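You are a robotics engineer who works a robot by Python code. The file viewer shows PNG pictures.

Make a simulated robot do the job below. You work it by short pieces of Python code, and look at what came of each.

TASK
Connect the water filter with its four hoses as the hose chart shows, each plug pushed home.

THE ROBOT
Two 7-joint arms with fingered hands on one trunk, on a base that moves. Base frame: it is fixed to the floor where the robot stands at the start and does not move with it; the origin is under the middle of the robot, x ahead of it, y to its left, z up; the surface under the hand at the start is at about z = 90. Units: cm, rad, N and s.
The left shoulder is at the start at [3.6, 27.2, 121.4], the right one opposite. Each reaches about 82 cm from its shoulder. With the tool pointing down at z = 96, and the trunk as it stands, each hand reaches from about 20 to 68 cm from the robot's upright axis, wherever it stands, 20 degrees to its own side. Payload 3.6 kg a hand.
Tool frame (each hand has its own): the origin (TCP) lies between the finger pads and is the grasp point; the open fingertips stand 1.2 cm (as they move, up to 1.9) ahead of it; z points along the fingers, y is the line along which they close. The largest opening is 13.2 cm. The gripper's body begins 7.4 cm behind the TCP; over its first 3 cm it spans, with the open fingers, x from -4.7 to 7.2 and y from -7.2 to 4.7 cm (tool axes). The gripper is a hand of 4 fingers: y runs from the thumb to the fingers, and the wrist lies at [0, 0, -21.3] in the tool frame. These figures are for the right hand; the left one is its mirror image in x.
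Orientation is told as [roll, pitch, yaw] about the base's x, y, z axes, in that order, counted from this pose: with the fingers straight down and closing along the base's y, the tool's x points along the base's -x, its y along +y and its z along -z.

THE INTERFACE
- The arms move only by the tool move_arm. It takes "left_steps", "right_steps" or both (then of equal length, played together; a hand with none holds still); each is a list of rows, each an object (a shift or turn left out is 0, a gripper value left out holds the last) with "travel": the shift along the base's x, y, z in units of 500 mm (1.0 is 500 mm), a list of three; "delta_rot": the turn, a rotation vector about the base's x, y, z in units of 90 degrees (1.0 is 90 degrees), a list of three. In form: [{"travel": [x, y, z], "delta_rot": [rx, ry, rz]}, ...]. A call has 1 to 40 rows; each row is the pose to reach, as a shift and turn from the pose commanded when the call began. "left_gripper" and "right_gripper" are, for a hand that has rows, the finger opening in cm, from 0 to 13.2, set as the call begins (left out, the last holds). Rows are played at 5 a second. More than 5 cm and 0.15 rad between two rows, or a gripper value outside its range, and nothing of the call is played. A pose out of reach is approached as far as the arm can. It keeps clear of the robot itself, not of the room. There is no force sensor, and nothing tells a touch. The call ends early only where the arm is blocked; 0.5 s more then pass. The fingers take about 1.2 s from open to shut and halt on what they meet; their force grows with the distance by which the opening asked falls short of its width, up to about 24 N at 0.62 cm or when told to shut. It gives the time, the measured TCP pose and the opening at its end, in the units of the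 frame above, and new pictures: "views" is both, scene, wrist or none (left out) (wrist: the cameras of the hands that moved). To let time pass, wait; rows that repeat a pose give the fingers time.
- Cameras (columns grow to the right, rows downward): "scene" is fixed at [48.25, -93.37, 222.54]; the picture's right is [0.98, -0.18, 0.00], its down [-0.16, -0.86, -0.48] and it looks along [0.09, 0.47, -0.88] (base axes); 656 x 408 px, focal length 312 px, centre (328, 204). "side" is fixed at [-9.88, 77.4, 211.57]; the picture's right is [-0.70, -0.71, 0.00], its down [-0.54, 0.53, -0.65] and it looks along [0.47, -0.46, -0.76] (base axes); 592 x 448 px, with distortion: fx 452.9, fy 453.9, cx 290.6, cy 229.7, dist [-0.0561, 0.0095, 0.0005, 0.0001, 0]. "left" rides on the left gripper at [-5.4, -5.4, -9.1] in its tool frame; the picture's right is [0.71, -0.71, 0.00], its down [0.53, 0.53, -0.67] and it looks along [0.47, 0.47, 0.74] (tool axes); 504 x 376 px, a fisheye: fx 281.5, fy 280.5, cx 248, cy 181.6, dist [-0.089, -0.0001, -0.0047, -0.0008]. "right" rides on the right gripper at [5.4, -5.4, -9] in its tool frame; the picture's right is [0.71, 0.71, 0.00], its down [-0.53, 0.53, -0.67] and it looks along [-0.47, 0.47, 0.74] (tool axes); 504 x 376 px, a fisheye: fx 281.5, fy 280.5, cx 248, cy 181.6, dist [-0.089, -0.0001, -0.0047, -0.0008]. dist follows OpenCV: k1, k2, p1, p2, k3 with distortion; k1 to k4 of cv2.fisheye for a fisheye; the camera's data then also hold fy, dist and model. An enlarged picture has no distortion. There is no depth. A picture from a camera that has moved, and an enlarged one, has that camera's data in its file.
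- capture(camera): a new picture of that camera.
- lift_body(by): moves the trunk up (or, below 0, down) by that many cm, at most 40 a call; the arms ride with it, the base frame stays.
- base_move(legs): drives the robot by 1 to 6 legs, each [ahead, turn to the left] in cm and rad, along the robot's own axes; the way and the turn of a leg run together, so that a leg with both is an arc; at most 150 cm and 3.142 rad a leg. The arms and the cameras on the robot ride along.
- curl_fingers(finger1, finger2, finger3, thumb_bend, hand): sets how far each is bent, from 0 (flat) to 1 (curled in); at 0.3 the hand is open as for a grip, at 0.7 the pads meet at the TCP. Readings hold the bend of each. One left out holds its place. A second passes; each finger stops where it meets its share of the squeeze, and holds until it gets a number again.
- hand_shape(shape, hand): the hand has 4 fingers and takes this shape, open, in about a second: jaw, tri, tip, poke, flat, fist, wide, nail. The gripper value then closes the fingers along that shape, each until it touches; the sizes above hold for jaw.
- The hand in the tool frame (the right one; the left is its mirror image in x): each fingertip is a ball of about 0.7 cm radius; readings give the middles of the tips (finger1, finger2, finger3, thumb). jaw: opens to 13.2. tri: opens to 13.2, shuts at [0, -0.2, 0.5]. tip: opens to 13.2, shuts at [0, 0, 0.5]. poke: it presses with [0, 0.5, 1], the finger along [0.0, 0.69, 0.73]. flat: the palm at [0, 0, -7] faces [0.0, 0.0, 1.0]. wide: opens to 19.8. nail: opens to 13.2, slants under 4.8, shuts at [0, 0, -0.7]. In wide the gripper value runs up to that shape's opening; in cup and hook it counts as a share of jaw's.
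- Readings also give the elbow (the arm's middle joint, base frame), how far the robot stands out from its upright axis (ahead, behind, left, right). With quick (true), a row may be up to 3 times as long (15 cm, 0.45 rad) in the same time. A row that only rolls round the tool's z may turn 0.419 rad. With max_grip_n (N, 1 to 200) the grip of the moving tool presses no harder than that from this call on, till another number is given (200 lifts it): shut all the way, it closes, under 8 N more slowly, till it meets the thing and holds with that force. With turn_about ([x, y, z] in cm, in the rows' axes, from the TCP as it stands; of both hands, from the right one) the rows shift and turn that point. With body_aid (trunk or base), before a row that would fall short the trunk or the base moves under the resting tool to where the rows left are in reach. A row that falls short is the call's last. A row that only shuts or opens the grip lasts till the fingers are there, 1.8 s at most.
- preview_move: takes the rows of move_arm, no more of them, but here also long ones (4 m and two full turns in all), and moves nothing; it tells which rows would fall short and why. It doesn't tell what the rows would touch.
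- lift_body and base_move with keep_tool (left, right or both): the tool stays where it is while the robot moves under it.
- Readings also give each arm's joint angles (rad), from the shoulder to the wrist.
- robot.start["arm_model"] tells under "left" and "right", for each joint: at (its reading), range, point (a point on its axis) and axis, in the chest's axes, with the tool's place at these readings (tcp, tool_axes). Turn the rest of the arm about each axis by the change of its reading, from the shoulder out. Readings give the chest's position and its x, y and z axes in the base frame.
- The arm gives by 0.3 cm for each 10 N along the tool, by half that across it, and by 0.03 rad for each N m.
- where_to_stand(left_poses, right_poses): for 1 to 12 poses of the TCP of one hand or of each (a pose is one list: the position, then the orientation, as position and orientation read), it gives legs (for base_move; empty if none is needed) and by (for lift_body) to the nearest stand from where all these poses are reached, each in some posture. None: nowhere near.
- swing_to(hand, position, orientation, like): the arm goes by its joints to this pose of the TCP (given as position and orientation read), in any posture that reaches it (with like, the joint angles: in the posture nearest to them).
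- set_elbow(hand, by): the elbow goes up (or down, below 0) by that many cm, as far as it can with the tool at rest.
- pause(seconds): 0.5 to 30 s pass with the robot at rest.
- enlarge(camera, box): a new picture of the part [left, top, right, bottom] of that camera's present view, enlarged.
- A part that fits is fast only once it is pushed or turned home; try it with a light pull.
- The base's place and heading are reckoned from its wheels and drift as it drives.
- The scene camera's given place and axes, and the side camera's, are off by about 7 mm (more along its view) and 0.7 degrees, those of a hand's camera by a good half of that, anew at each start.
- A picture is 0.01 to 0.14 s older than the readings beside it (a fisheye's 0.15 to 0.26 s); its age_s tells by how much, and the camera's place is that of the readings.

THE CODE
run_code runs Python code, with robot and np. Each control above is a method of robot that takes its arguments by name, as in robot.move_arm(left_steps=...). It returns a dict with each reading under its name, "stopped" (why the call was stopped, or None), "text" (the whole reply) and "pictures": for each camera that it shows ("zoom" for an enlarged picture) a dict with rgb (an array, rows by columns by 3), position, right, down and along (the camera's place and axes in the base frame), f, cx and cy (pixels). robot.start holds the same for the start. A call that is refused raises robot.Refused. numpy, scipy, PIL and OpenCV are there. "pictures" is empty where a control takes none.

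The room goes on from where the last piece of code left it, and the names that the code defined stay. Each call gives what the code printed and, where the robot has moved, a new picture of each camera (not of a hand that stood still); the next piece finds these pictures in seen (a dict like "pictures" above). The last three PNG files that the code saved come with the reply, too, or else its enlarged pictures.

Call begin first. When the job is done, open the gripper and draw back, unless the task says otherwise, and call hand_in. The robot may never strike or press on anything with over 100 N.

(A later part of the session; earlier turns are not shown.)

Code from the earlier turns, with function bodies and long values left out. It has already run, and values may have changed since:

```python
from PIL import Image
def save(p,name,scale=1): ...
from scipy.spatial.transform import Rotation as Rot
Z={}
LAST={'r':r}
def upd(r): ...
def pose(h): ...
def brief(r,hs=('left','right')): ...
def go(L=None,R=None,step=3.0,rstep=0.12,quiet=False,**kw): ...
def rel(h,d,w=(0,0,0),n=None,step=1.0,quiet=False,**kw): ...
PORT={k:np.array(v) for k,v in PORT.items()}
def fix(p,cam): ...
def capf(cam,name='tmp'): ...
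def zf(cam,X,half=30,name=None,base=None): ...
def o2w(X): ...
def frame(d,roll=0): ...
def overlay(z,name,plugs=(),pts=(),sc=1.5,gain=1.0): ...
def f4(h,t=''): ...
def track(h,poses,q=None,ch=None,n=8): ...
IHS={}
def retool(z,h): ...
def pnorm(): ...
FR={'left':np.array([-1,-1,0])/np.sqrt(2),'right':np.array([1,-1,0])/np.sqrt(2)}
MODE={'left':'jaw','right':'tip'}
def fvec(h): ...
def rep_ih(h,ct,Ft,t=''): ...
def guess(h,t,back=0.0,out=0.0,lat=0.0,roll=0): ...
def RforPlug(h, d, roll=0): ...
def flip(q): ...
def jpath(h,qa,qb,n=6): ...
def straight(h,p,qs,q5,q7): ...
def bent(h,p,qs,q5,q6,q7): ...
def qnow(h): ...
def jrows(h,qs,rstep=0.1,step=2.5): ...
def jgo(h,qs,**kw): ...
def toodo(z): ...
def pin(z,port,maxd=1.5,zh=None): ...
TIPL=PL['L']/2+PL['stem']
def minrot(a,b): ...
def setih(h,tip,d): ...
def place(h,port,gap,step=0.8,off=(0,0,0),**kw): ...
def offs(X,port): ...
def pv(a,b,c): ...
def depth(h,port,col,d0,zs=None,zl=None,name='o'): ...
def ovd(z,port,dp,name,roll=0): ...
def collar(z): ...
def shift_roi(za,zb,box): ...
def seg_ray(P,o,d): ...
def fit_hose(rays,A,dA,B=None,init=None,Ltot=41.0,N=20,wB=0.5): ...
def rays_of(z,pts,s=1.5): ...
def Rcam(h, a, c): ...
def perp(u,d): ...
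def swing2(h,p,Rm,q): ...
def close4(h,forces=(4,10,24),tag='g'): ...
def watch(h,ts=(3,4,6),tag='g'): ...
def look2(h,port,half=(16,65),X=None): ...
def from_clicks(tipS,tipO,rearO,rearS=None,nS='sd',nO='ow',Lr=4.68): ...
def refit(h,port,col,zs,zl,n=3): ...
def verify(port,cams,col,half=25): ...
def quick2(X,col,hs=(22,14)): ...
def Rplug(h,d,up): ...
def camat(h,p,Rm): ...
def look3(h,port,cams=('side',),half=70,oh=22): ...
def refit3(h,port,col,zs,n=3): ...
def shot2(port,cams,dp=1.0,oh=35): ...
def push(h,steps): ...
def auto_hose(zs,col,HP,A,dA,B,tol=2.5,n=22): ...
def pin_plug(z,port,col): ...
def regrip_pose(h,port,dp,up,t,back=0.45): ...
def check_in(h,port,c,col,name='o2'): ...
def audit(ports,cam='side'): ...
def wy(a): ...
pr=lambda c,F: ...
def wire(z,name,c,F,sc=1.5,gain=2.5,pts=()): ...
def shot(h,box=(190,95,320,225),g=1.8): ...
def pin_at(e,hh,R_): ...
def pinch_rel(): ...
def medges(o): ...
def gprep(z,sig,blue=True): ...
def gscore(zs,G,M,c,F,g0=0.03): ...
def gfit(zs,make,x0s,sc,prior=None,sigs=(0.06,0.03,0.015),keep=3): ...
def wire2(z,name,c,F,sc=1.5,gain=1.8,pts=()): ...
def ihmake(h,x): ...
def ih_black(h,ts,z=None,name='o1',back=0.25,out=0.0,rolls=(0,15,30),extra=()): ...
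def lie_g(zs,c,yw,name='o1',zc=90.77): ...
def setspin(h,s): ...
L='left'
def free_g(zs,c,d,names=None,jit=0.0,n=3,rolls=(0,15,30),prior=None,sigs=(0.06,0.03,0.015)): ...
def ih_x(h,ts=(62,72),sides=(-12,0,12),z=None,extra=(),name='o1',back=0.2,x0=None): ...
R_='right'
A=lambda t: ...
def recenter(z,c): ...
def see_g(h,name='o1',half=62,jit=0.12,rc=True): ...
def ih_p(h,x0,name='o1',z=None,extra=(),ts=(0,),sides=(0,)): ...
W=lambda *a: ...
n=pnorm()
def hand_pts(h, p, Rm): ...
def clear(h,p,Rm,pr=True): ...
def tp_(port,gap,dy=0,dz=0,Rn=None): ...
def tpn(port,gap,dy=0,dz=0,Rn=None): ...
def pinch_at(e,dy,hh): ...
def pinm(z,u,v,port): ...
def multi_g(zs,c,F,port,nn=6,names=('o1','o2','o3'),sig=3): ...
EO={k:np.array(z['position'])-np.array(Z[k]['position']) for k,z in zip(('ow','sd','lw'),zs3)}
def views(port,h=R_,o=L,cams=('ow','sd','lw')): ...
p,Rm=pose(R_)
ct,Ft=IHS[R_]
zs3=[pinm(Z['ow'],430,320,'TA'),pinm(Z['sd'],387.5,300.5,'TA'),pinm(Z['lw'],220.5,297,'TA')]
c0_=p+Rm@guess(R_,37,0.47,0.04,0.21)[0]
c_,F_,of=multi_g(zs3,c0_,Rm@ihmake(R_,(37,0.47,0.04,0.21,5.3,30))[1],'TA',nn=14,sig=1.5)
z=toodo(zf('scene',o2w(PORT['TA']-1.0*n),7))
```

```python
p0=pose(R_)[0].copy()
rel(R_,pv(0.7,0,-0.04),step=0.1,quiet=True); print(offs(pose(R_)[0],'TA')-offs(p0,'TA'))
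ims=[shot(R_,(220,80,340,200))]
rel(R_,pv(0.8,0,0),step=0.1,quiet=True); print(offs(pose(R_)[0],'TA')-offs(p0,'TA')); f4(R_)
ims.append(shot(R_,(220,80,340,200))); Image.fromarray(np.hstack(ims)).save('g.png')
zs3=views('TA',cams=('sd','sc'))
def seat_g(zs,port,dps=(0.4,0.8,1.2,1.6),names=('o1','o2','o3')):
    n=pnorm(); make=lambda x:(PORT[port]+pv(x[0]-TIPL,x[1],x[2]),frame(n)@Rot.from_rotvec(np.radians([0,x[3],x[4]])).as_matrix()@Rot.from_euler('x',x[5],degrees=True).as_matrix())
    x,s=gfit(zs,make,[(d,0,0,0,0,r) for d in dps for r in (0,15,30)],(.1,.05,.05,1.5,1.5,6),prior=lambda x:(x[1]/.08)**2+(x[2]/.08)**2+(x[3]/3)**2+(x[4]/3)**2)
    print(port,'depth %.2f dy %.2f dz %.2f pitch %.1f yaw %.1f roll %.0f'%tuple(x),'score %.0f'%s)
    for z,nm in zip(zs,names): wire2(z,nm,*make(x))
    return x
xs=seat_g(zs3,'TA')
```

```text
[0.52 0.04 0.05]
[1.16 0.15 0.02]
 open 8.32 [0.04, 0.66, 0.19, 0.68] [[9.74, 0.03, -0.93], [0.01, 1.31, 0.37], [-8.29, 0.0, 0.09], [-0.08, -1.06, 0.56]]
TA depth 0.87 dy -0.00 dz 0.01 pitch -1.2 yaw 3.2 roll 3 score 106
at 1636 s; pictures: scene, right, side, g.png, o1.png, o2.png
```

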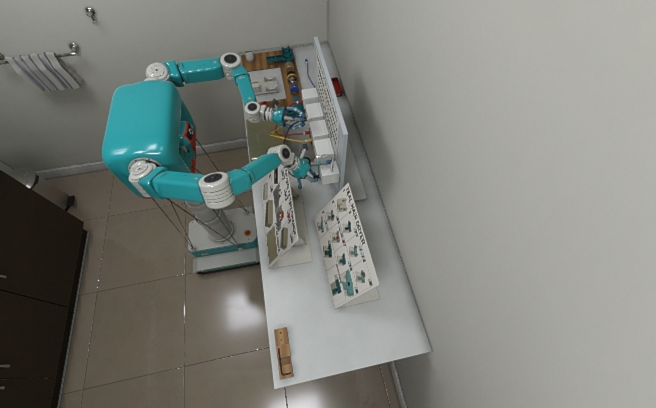

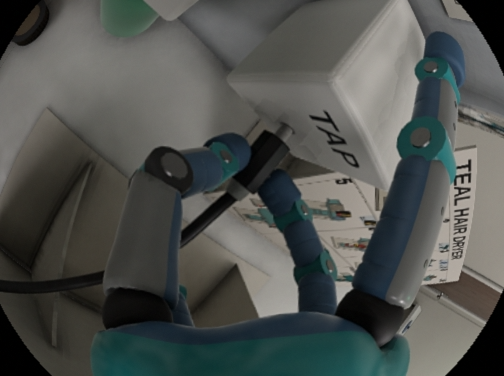

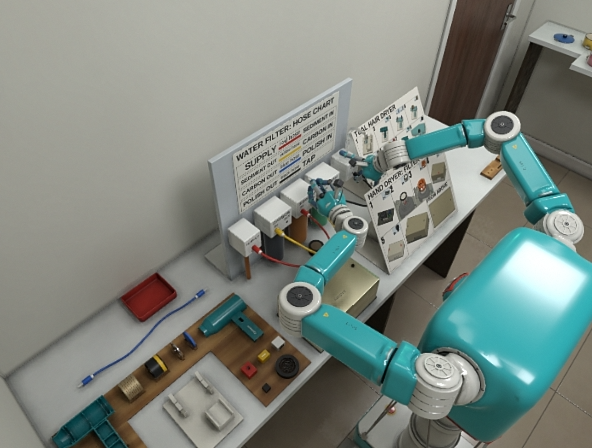

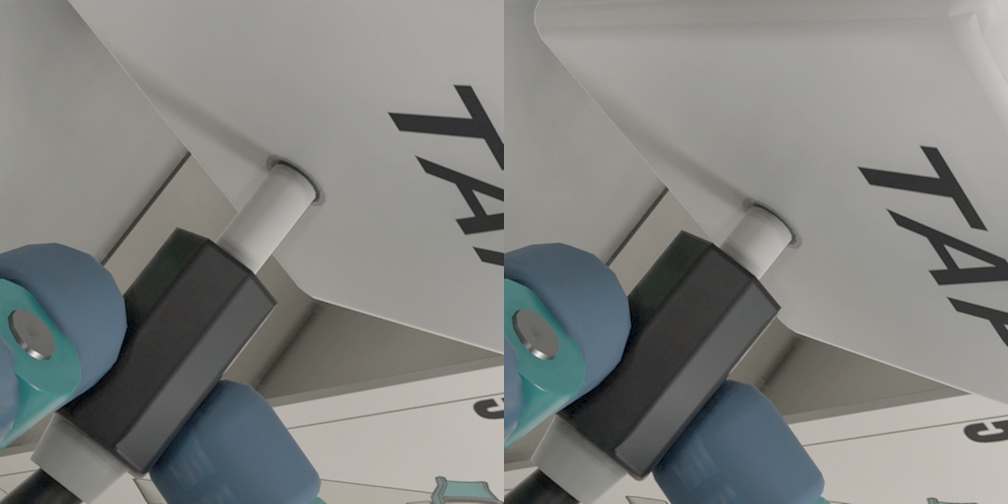

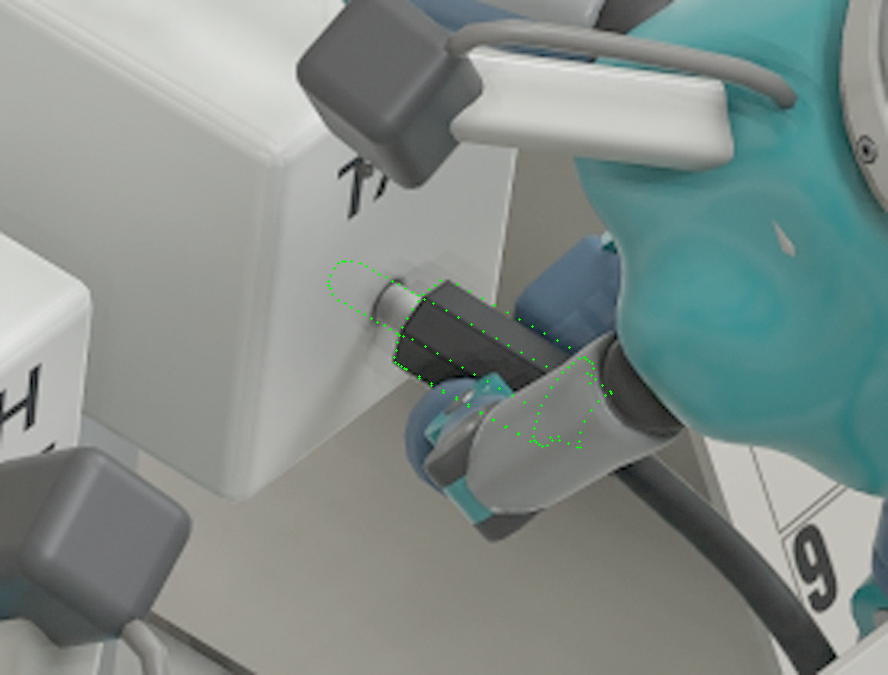

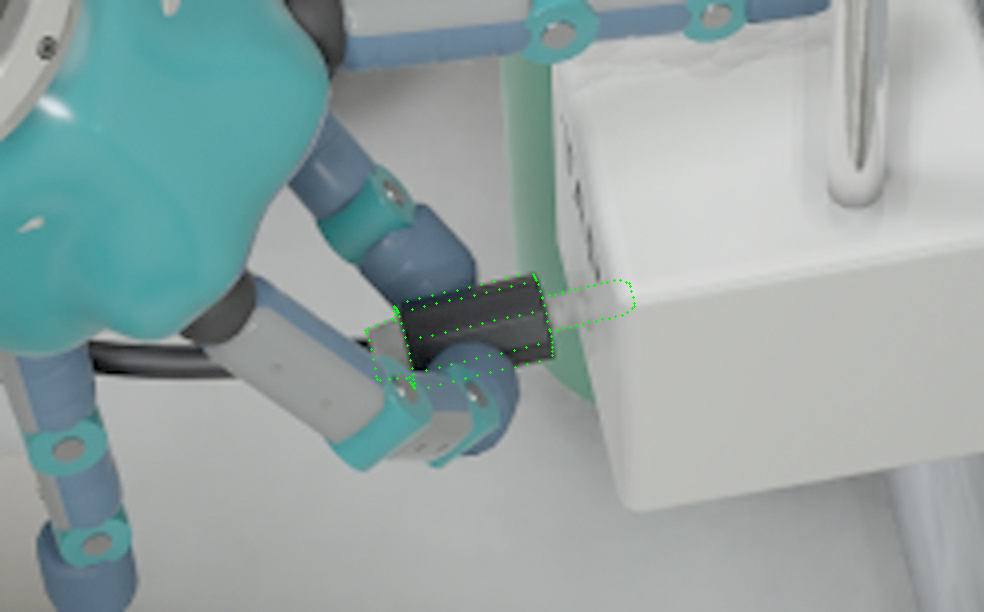

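```python
ims=[]
for s_ in (0.5,0.4,0.4):
    rel(R_,pv(s_,0,0),step=0.1,quiet=True); print((offs(pose(R_)[0],'TA')-offs(p0,'TA')).round(2)); ims.append(shot(R_,(220,80,340,200)))
f4(R_); Image.fromarray(np.hstack(ims)).save('g.png')
xs=seat_g(views('TA',cams=('sd','sc')),'TA',dps=(1.0,1.3,1.6))
```

```text
[1.4  0.1  0.06]
[1.91 0.11 0.05]
[2.13 0.09 0.07]
 open 8.32 [0.04, 0.67, 0.19, 0.68] [[9.74, 0.03, -0.93], [0.01, 1.31, 0.37], [-8.29, 0.0, 0.09], [-0.08, -1.06, 0.56]]
TA depth 1.64 dy 0.05 dz 0.06 pitch -0.5 yaw 1.7 roll 5 score 91
at 1640 s; pictures: scene, right, side, g.png, o1.png, o2.png
```

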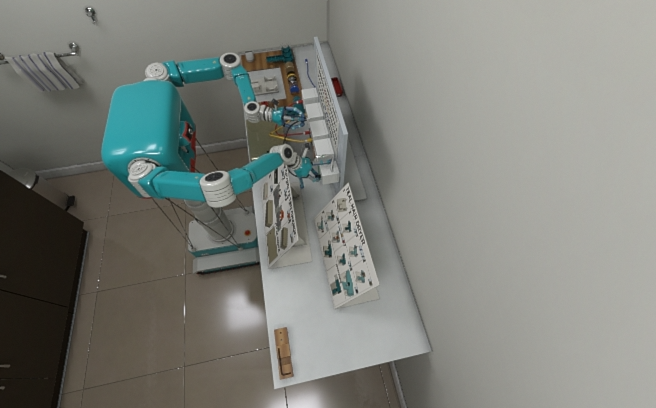

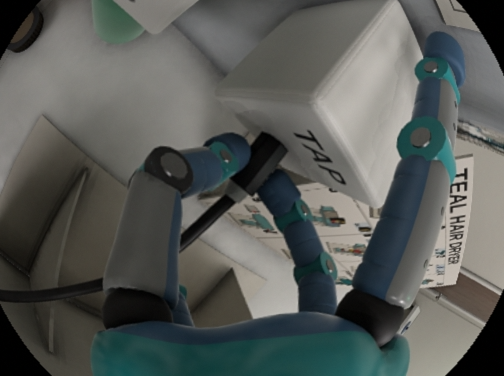

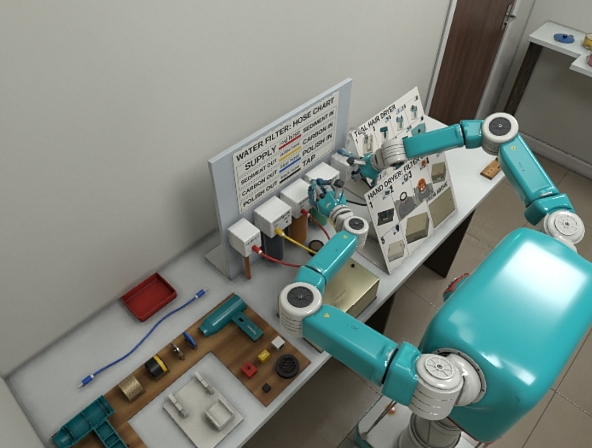

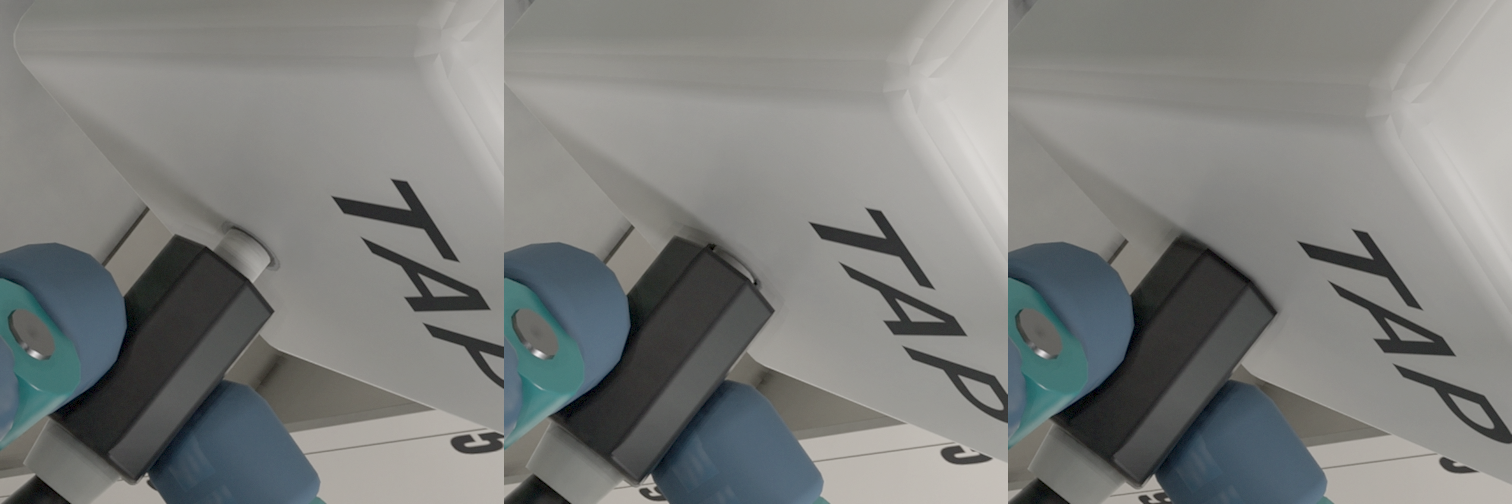

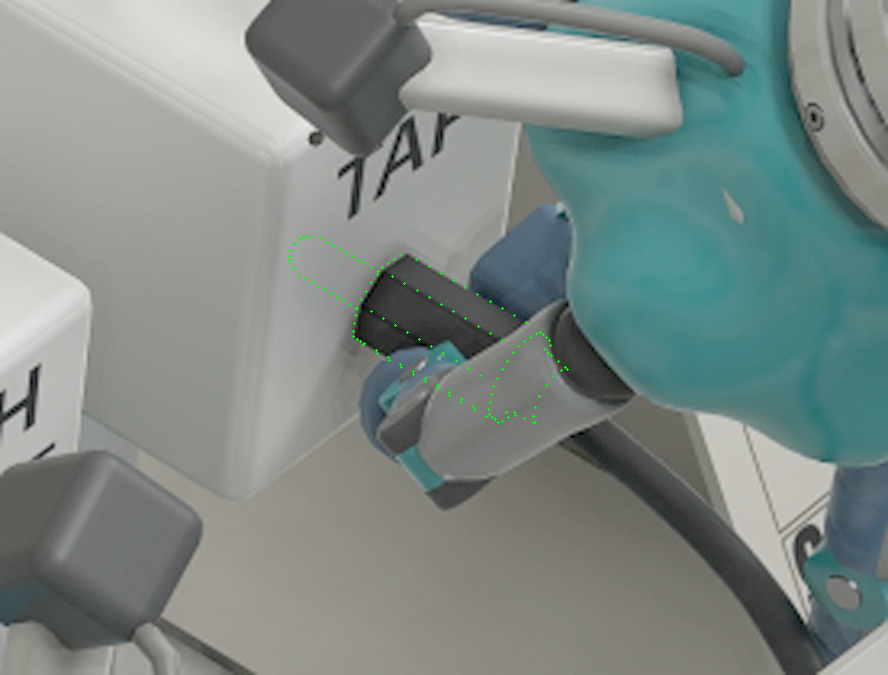

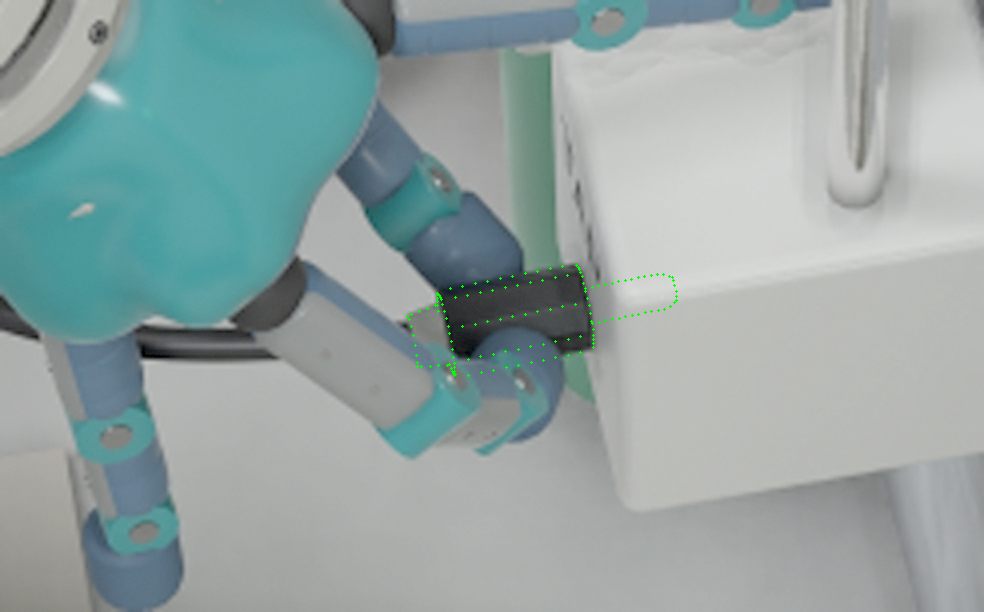

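```python
ims=[]
for s_ in (0.2,-0.8,-0.35,-0.2):
    rel(R_,pv(s_,0,0),step=0.1,quiet=True); print(s_,(offs(pose(R_)[0],'TA')-offs(p0,'TA')).round(2)); ims.append(shot(R_,(220,80,340,200)))
Image.fromarray(np.hstack(ims)).save('g.png')
xs=seat_g(views('TA',cams=('sd','sc')),'TA',dps=(1.3,1.6))
rel(R_,pv(0.45,0,0),step=0.1,quiet=True); print((offs(pose(R_)[0],'TA')-offs(p0,'TA')).round(2))
```

```text
0.2 [2.21 0.12 0.04]
-0.8 [1.94 0.04 0.03]
-0.35 [ 2.06 -0.    0.07]
-0.2 [ 2.02 -0.01  0.09]
TA depth 1.62 dy 0.05 dz 0.08 pitch -1.8 yaw 1.8 roll 48 score 94
[ 2.09 -0.    0.06]
at 1645 s; pictures: scene, side, o1.png, o2.png
```

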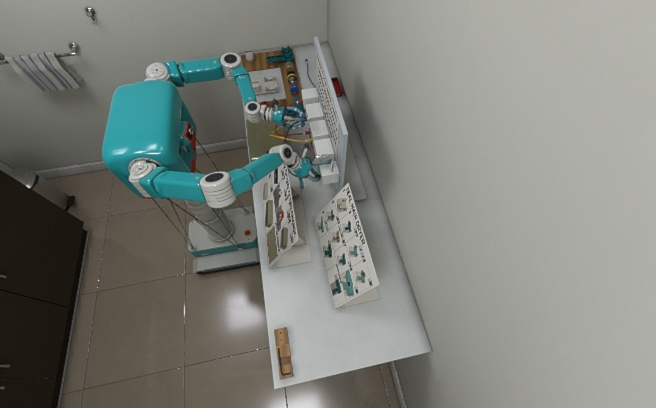

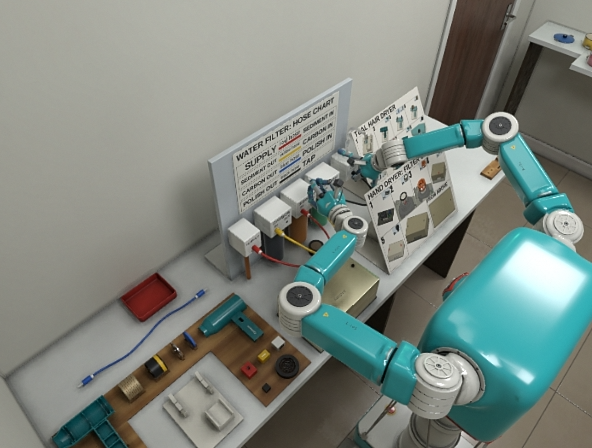

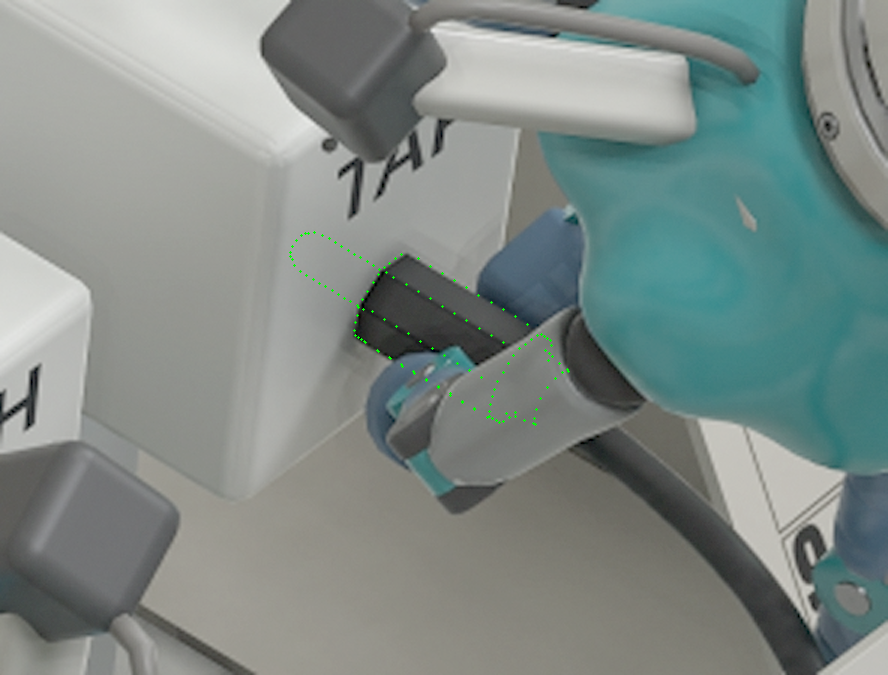

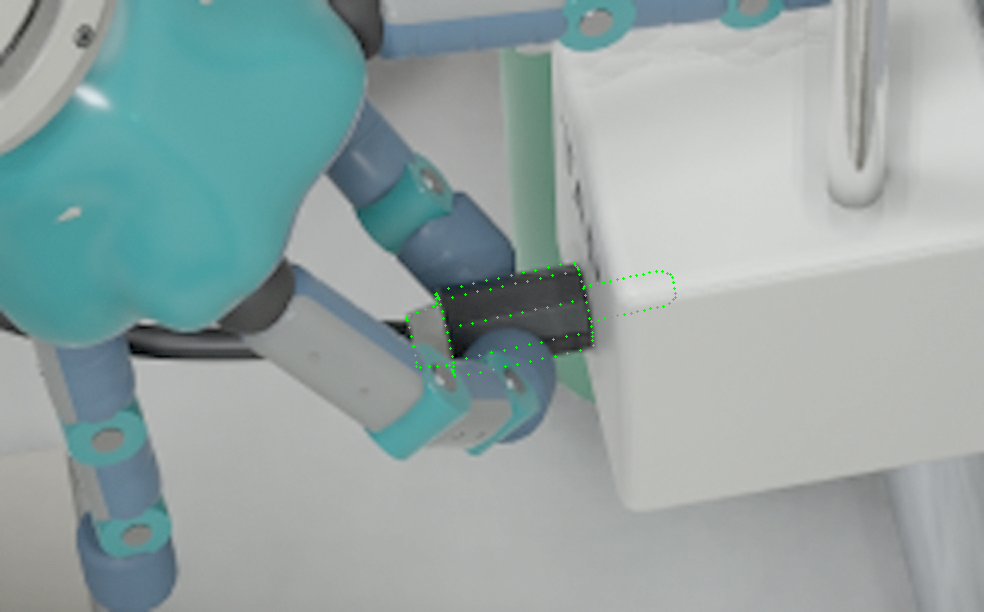

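```python
rel(R_,(0,0,0),n=4,quiet=True,right_gripper=3.2); f4(R_)
p,Rm=pose(R_)
for o in ((0,0,0),(-0.4,0,2),(-0.6,0.5,4),(-0.8,1.5,5.5),(-0.8,3,7),(-0.8,4,9),(-0.8,5,12),(-1,6,16)): print(o,end=' '); clear(R_,p+pv(*o),Rm)
print(o2w(pose(L)[0]))
```

```text
open 3.13 [0.05, 0.6, 0.06, 0.6] [[9.66, 0.01, -0.88], [0.02, 2.19, 0.5], [-9.56, 0.03, -0.84], [-0.03, -2.32, 0.49]]
(0, 0, 0) right [ 57.4 -18.1 110.2] {'sign': np.float64(2.65), 'heads': np.float64(0.37), 'panel': np.float64(0.94), 'spout': np.float64(1.92)}
(-0.4, 0, 2) right [ 57.  -18.1 112.2] {'sign': np.float64(2.21), 'heads': np.float64(0.77), 'panel': np.float64(1.34), 'spout': np.float64(1.95)}
(-0.6, 0.5, 4) right [ 56.7 -17.6 114.2] {'sign': np.float64(2.62), 'heads': np.float64(0.97), 'panel': np.float64(1.54), 'spout': np.float64(1.96)}
(-0.8, 1.5, 5.5) right [ 56.5 -16.6 115.7] {'sign': np.float64(2.09), 'heads': np.float64(1.27), 'panel': np.float64(1.74), 'spout': np.float64(2.34)}
(-0.8, 3, 7) right [ 56.5 -15.1 117.2] {'sign': np.float64(1.76), 'heads': np.float64(2.06), 'panel': np.float64(1.74), 'spout': np.float64(1.59)}
(-0.8, 4, 9) right [ 56.4 -14.1 119.2] {'sign': np.float64(1.87), 'heads': np.float64(3.47), 'panel': np.float64(1.75), 'spout': np.float64(1.05)}
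(-0.8, 5, 12) right [ 56.4 -13.1 122.2] {'sign': np.float64(1.99), 'heads': np.float64(6.14), 'panel': np.float64(1.75), 'spout': np.float64(1.86)}
(-1, 6, 16) right [ 56.2 -12.1 126.2] {'sign': np.float64(4.37), 'heads': 9, 'panel': np.float64(1.95), 'spout': np.float64(3.79)}
[ 54.99   4.54 121.69]
at 1647 s; pictures: scene, right, side
```

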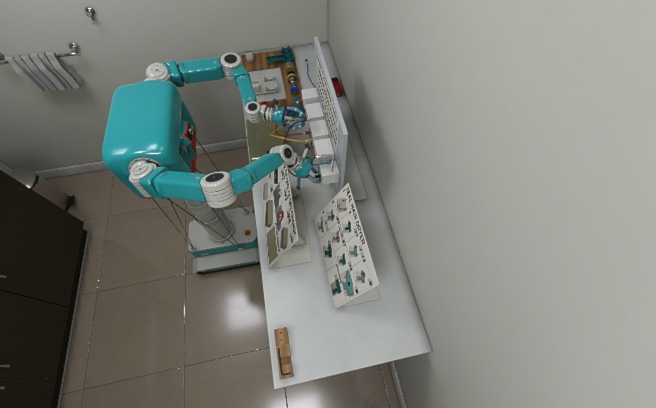

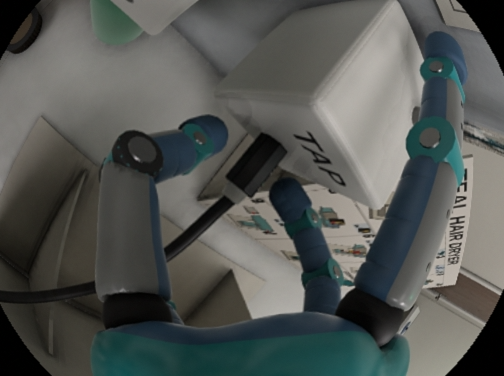

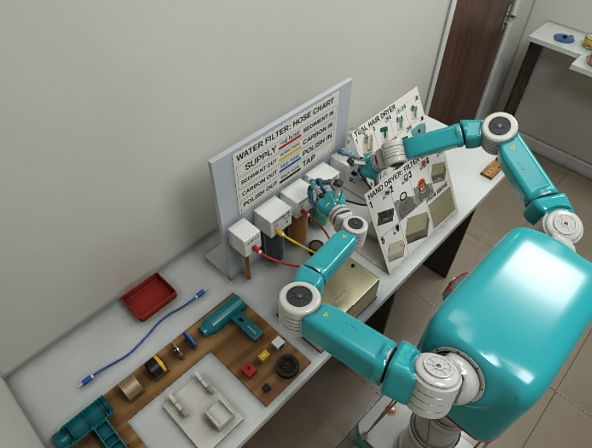

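```python
for o in ((-0.4,0,2),(-0.8,1.5,5.5),(-0.8,5,9),(-1,5.5,16)):
    r=go(R=(p+pv(*o),Rm),step=1.0,quiet=True)
    if r['stopped']: break
brief(LAST['r'],[R_]); f4(L)
xl=ih_x(L,ts=(62,70,78),back=0.1)
zf('side',(51,-8,116),60,'zs'); zf('scene',(51,-8,116),36,'zc')
```

```text
right [ 48.18 -12.83 126.11] [9.1, 36.2, -168.9] open 3.13 q [1.98, 0.87, -1.68, 1.38, -1.6, 1.14, -0.75] elb [14.0, -31.0, 143.0]
 open 0.82 [0.68, 0.64, 0.63, 0.69] [[-1.06, 0.05, 0.57], [0.04, 1.75, 0.55], [1.79, 0.02, 0.62], [-0.05, -0.9, 0.67]]
left ih tilt 71.0 back 0.35 out 0.01 lat -0.52 side 12.2 roll 33 score 53.2 (lat0 -0.56 out0 -0.04)
at 1652 s; pictures: scene, right, side, o1.png, zs.png, zc.png
```

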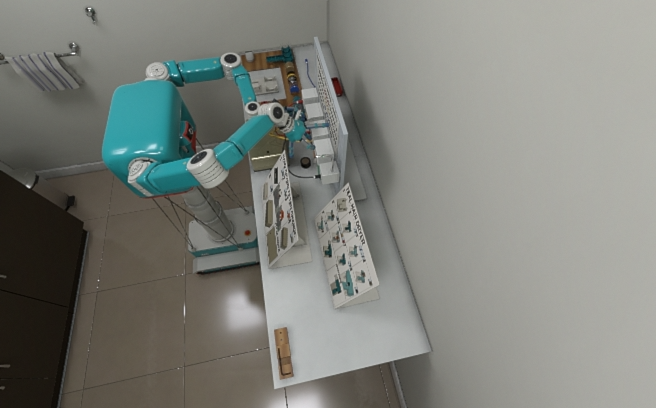

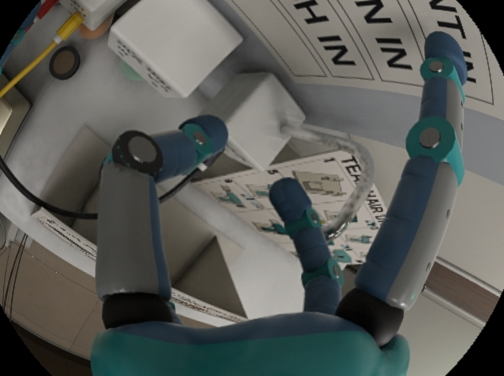

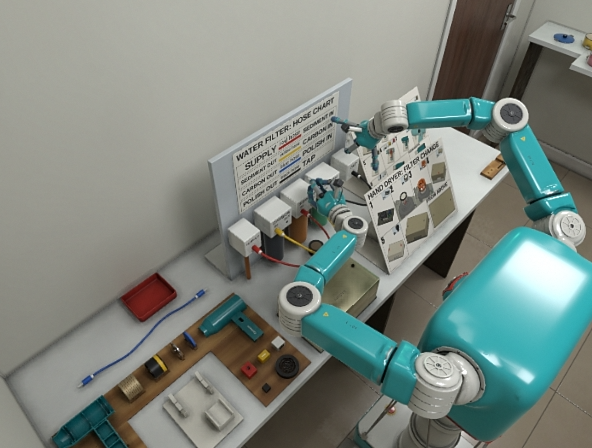

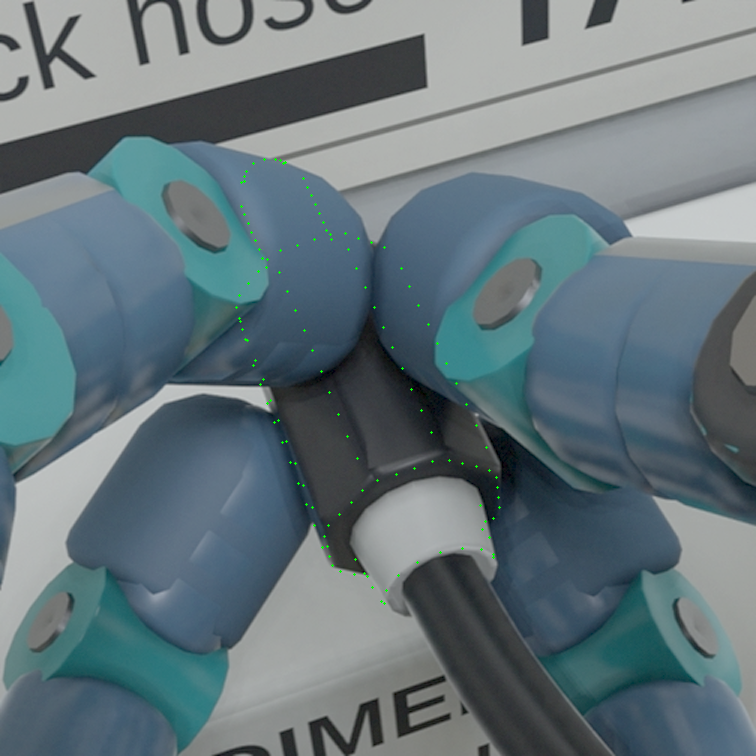

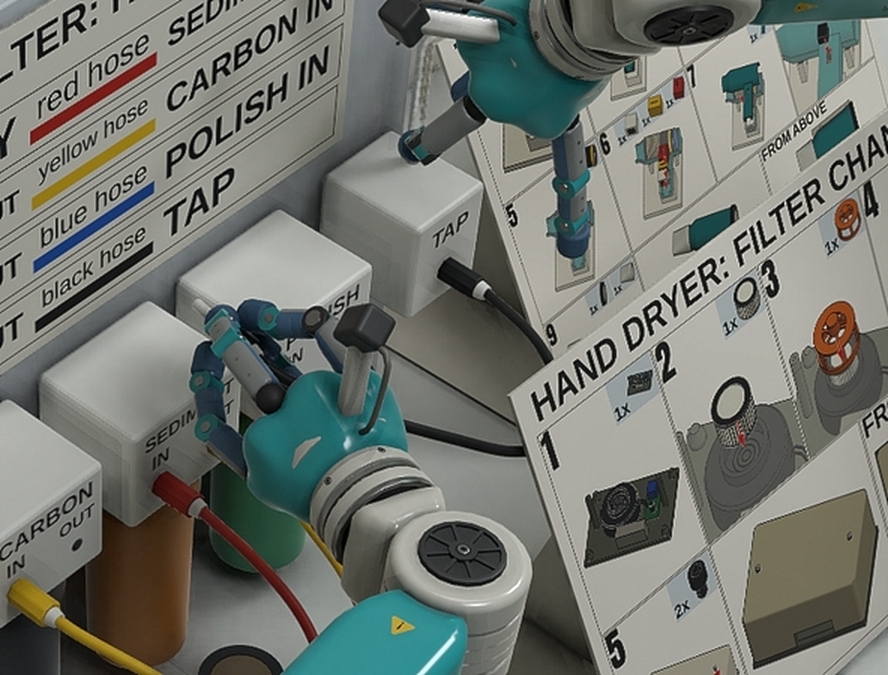

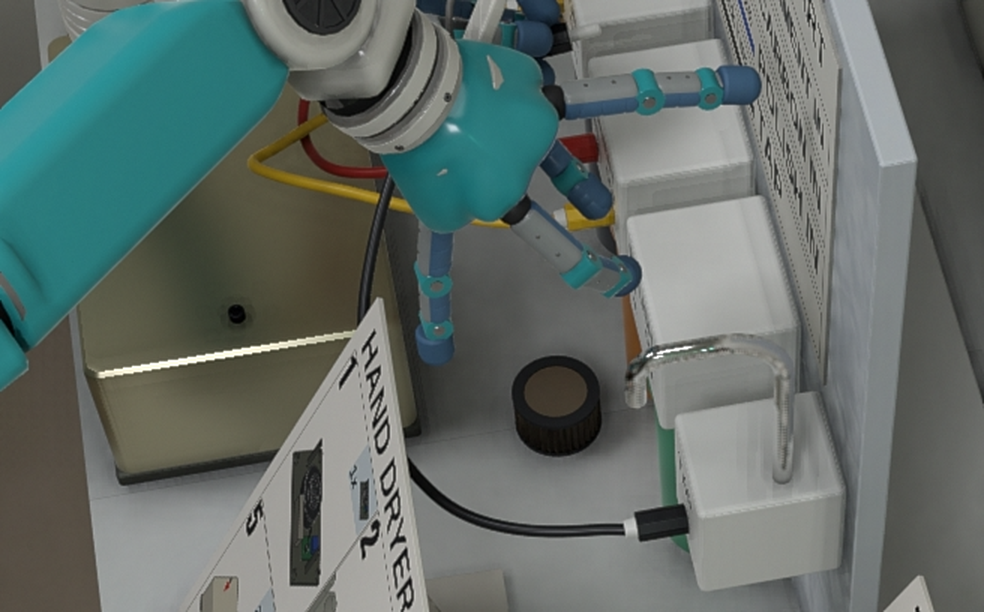

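```python
go(R=(W(48,-12,136),Rm),step=2.5,quiet=True)
upd(robot.hand_shape(shape='jaw',hand=R_)); MODE[R_]='jaw'
Rv=Rcam(R_,[0.2,0.35,-0.9],[0.5,1,0]); track(R_,[(W(48,-12,134),Rv)])
go(R=(W(48,-12,134),Rv),step=2.5,right_gripper=2)
save(capf(R_,'r'),'right.png',2)
```

```text
right [ 39.8 -12.1 134. ] [ 1.99  0.97 -1.45  1.16 -0.98  1.47 -1.23] err 0.0 margin 0.52 elbow [ 12. -34. 144.] wrist [ 35. -20. 153.]
right [ 39.63 -12.06 134.09] [-17.0, 17.8, -164.0] open 2.47 q [1.98, 0.97, -1.44, 1.17, -0.98, 1.48, -1.23] elb [12.0, -34.0, 144.0]
at 1658 s; pictures: scene, right, side, right.png
```

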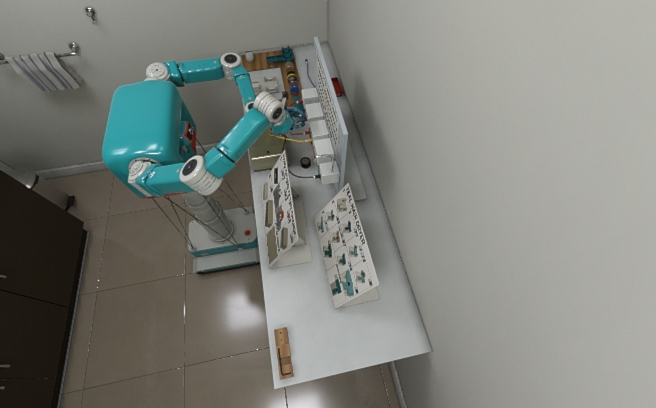

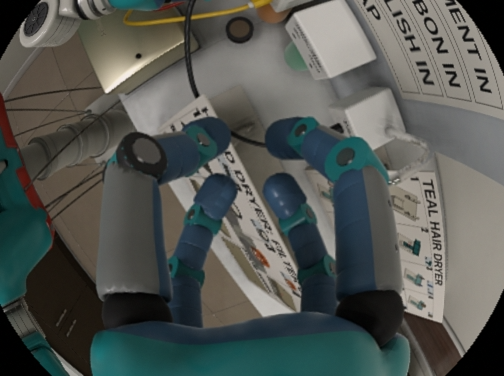

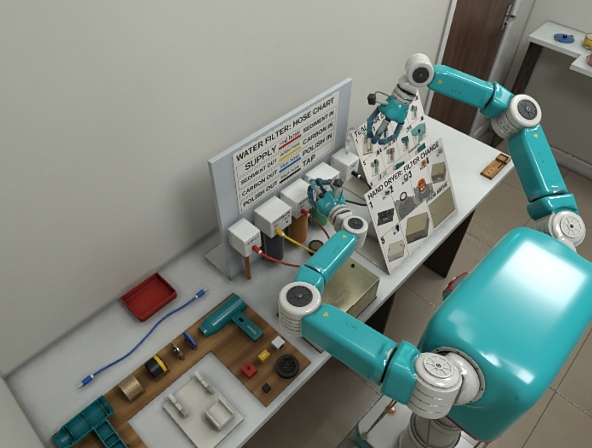

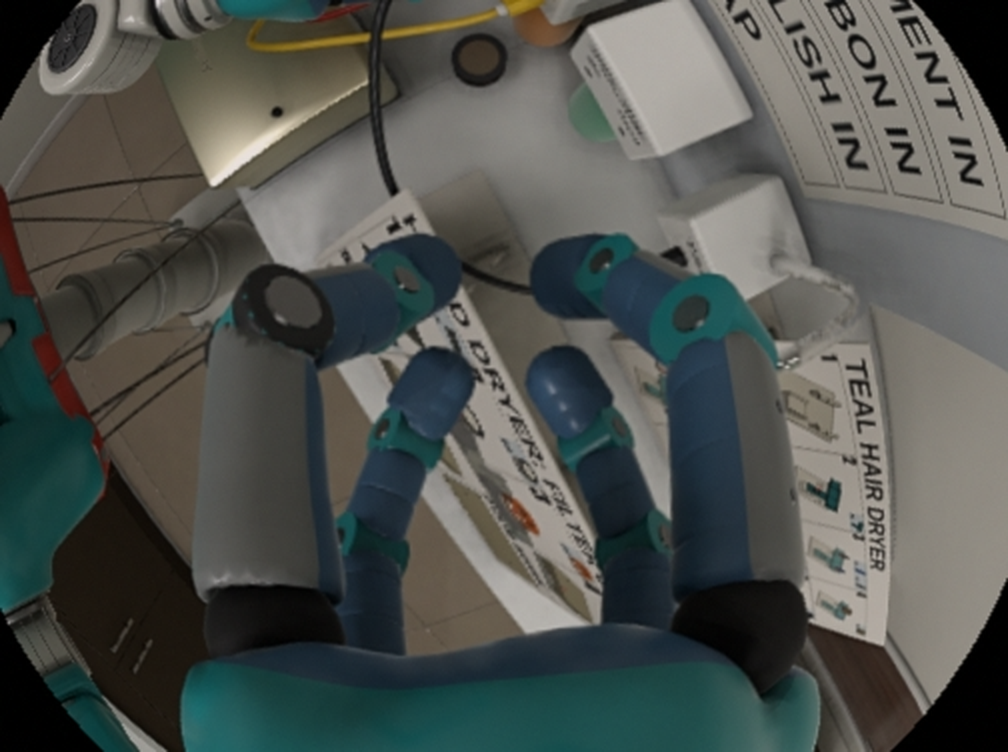

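```python
Rv2=Rcam(R_,[0.3,0.7,-0.62],[0.2,1,0.8]); go(R=(W(49,-12,132),Rv2),step=2.5)
p,Rm=pose(L); ct,Ft=IHS[L]; c_=p+Rm@ct
zr_=retool(zf(R_,c_+Rm@Ft[:,0],30),R_); zs_=toodo(zf('side',o2w(c_),14)); zl_=retool(zf(L,p+0.3*Rm[:,2],65),L)
c2,F2=free_g([zr_],c_,Rm@Ft,jit=0.2,n=6)
wire2(zs_,'o2',c2,F2); wire2(zl_,'o3',c2,F2); rep_ih(L,Rm.T@(c2-p),Rm.T@F2)
zy=[retool(fix(robot.enlarge(camera=R_,box=[60,0,400,260])['pictures']['zoom'],R_),R_),toodo(zf('scene',(49,8,108),36)),toodo(zf('side',(49,8,108),60))]
```

```text
right [ 40.89 -11.87 131.83] [-35.0, 39.2, -161.2] open 2.03 q [1.69, 1.18, -1.26, 1.41, -0.83, 1.05, -1.56] elb [10.0, -41.0, 138.0]
fit [ 47.78   4.34 121.25] [0.98 0.02 0.18] score 65.4
left  tilt 68.2 side 10.4 | back 0.35 out -0.20 lat -0.45 | roll 14 tip [-1.05  0.95  3.49]
at 1659 s; pictures: scene, right, side, o1.png, o2.png, o3.png
```

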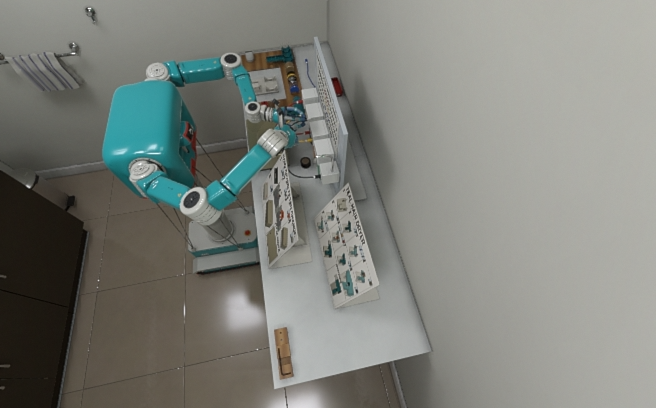

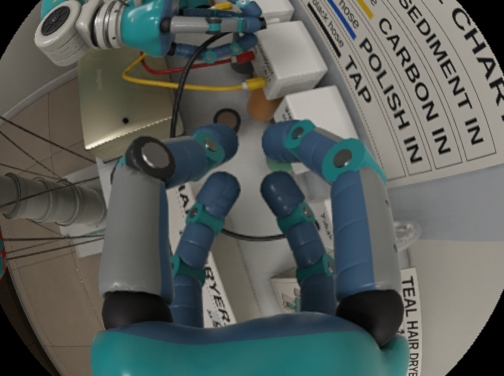

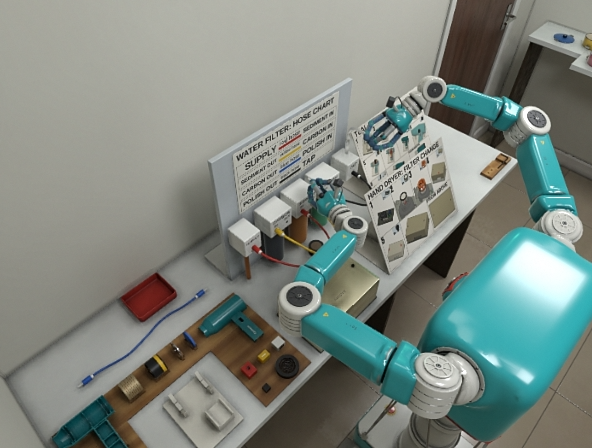

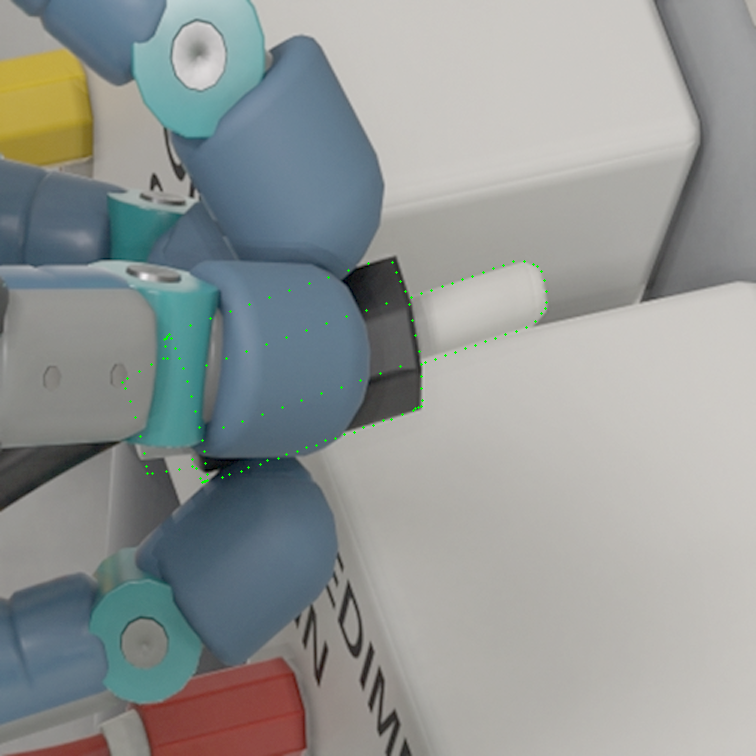

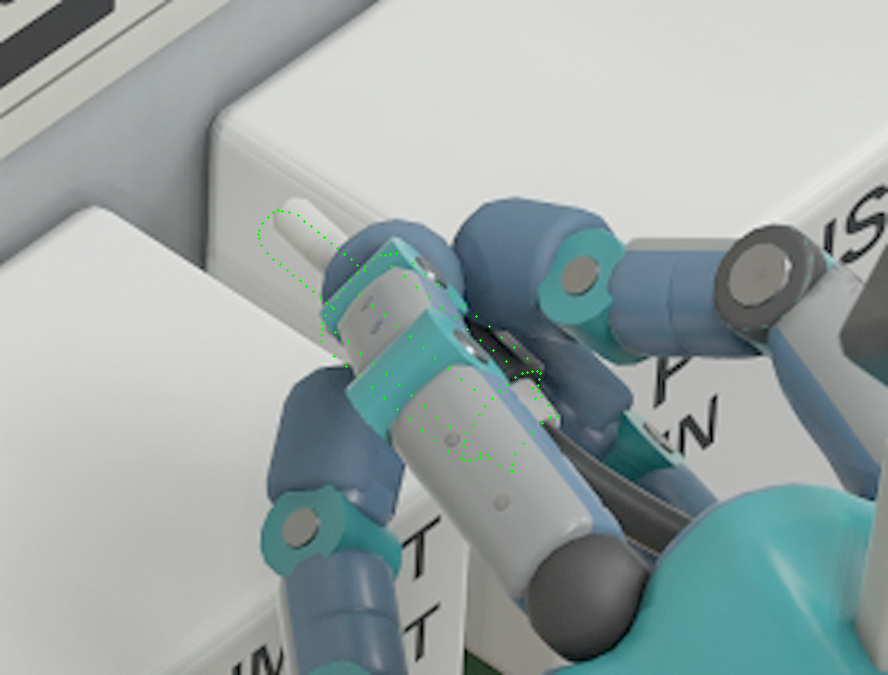

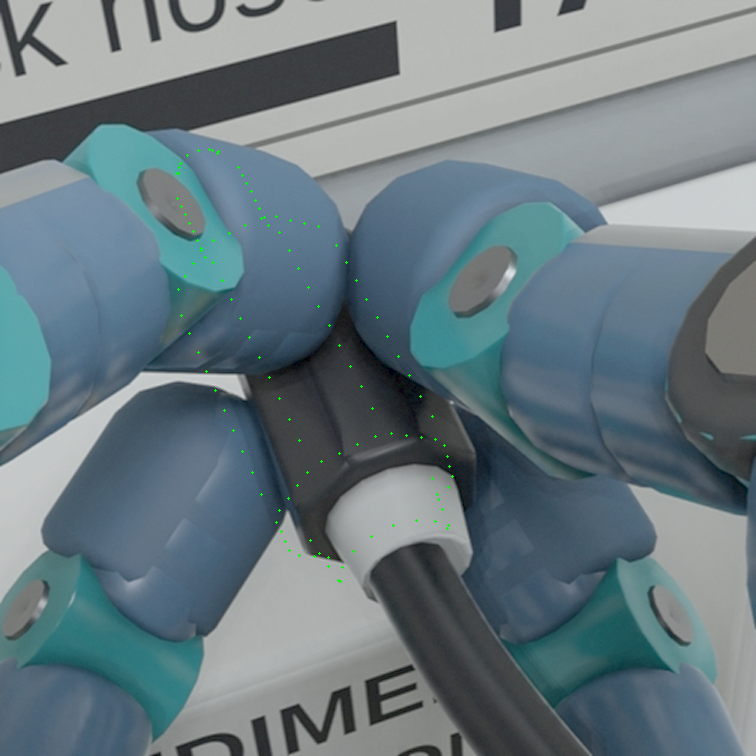

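```python
IHS[L]=ihmake(L,(70,0.35,-0.03,-0.5,11.5,33))
A_=PORT['SO']-1.29*n; B_=PORT['CI']-1.29*n
HY=fit_hose([],A_,-n,B_,init=[A_,A_-10*n,W(41,6,107),W(41,11,107),B_-8*n,B_])
HY=auto_hose(zy,'yellow',HY,A_,-n,B_,tol=3.0); print(np.array([o2w(x_) for x_ in HY]).round(1))
for i,z in enumerate(zy): overlay(z,'o%d'%(i+1),pts=HY)
def dens(H): return np.concatenate([H[:-1]*(1-t)+H[1:]*t for t in (0,.25,.5,.75)])
def hclear(h,p,Rm,H,rh=0.35):
    D=dens(H); rr=np.where(np.minimum(np.linalg.norm(D-H[0],axis=1),np.linalg.norm(D-H[-1],axis=1))<1.9,0.8,rh)
    return min((np.linalg.norm(D-c,axis=1)-r-rr).min() for c,r in hand_pts(h,p,Rm))
def ppose(h,port,Rn,gap,dy=0,dz=0): ct,Ft=IHS[h]; return PORT[port]+pv(-gap,dy,dz)-Rn@(ct+TIPL*Ft[:,0])
for ph in (-15,0,10,20,35,50):
    Rn=Rplug(L,n,[0,np.cos(np.radians(ph)),np.sin(np.radians(ph))]); row=[]
    for gap in (0.4,-1.62):
        p_=ppose(L,'PO',Rn,gap); c=clear(L,p_,Rn,False); row+=[round(c['sign'],2),round(c['heads'],2),round(hclear(L,p_,Rn,HY),2)]
    print(ph,row,'z',Rn[:,2].round(2),'cam',(Rn@[-5.4,-5.4,-9]).round(1),'exit',(-Rn@FR[L]).round(2))
```

```text
code105:14: RuntimeWarning: Mean of empty slice.
  so=least_squares(res,P0.ravel(),max_nfev=40); P=so.x.reshape(-1,3); print('hose rms %.2f'%(np.sqrt((so.fun[:len(rays)]**2).mean())*0.15)); return P
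numpy/_core/_methods.py:144: RuntimeWarning: invalid value encountered in scalar divide
  ret = ret.dtype.type(ret / rcount)
hose rms nan
hose rms 0.18
hose rms 0.14
[[ 57.2   2.2 109.9]
 [ 55.2   2.2 109.7]
 [ 53.2   2.6 109.7]
 [ 51.3   3.3 109.9]
 [ 49.4   4.  110.3]
 [ 47.5   4.5 110.9]
 [ 45.6   4.9 111.6]
 [ 43.6   5.4 112.2]
 [ 41.8   6.2 112.2]
 [ 40.4   7.5 111.6]
 [ 40.    9.2 110.5]
 [ 40.4  10.8 109.3]
 [ 41.5  12.3 108.4]
 [ 43.   13.6 107.9]
 [ 44.8  14.6 107.9]
 [ 46.6  15.4 108.1]
 [ 48.5  16.1 108.7]
 [ 50.4  16.7 109.2]
 [ 52.3  17.4 109.6]
 [ 54.2  17.9 110. ]
 [ 56.3  18.2 110.2]]
-15 [np.float64(-0.31), np.float64(2.24), np.float64(4.36), np.float64(0.44), np.float64(0.22), np.float64(3.06)] z [ 0.92 -0.38 -0.06] cam [-6.8  6.   7.5] exit [-0.33 -0.86  0.39]
0 [np.float64(-1.0), np.float64(2.24), np.float64(5.03), np.float64(-0.24), np.float64(0.22), np.float64(3.83)] z [ 0.92 -0.35 -0.15] cam [-6.8  3.8  8.8] exit [-0.33 -0.93  0.15]
10 [np.float64(-1.56), np.float64(2.24), np.float64(5.91), np.float64(-0.83), np.float64(0.22), np.float64(4.8)] z [ 0.92 -0.32 -0.21] cam [-6.8  2.2  9.4] exit [-0.33 -0.95 -0.01]
20 [np.float64(-2.18), np.float64(2.24), np.float64(6.37), np.float64(-1.5), np.float64(0.22), np.float64(5.65)] z [ 0.92 -0.27 -0.27] cam [-6.8  0.6  9.7] exit [-0.33 -0.93 -0.17]
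35 [np.float64(-2.78), np.float64(2.24), np.float64(6.33), np.float64(-2.32), np.float64(0.22), np.float64(5.61)] z [ 0.92 -0.19 -0.33] cam [-6.7 -1.9  9.5] exit [-0.33 -0.85 -0.41]
50 [np.float64(-2.93), np.float64(2.24), np.float64(6.68), np.float64(-2.44), np.float64(0.22), np.float64(6.0)] z [ 0.92 -0.1  -0.37] cam [-6.7 -4.3  8.7] exit [-0.33 -0.72 -0.61]
at 1659 s; pictures: o1.png, o2.png, o3.png
```

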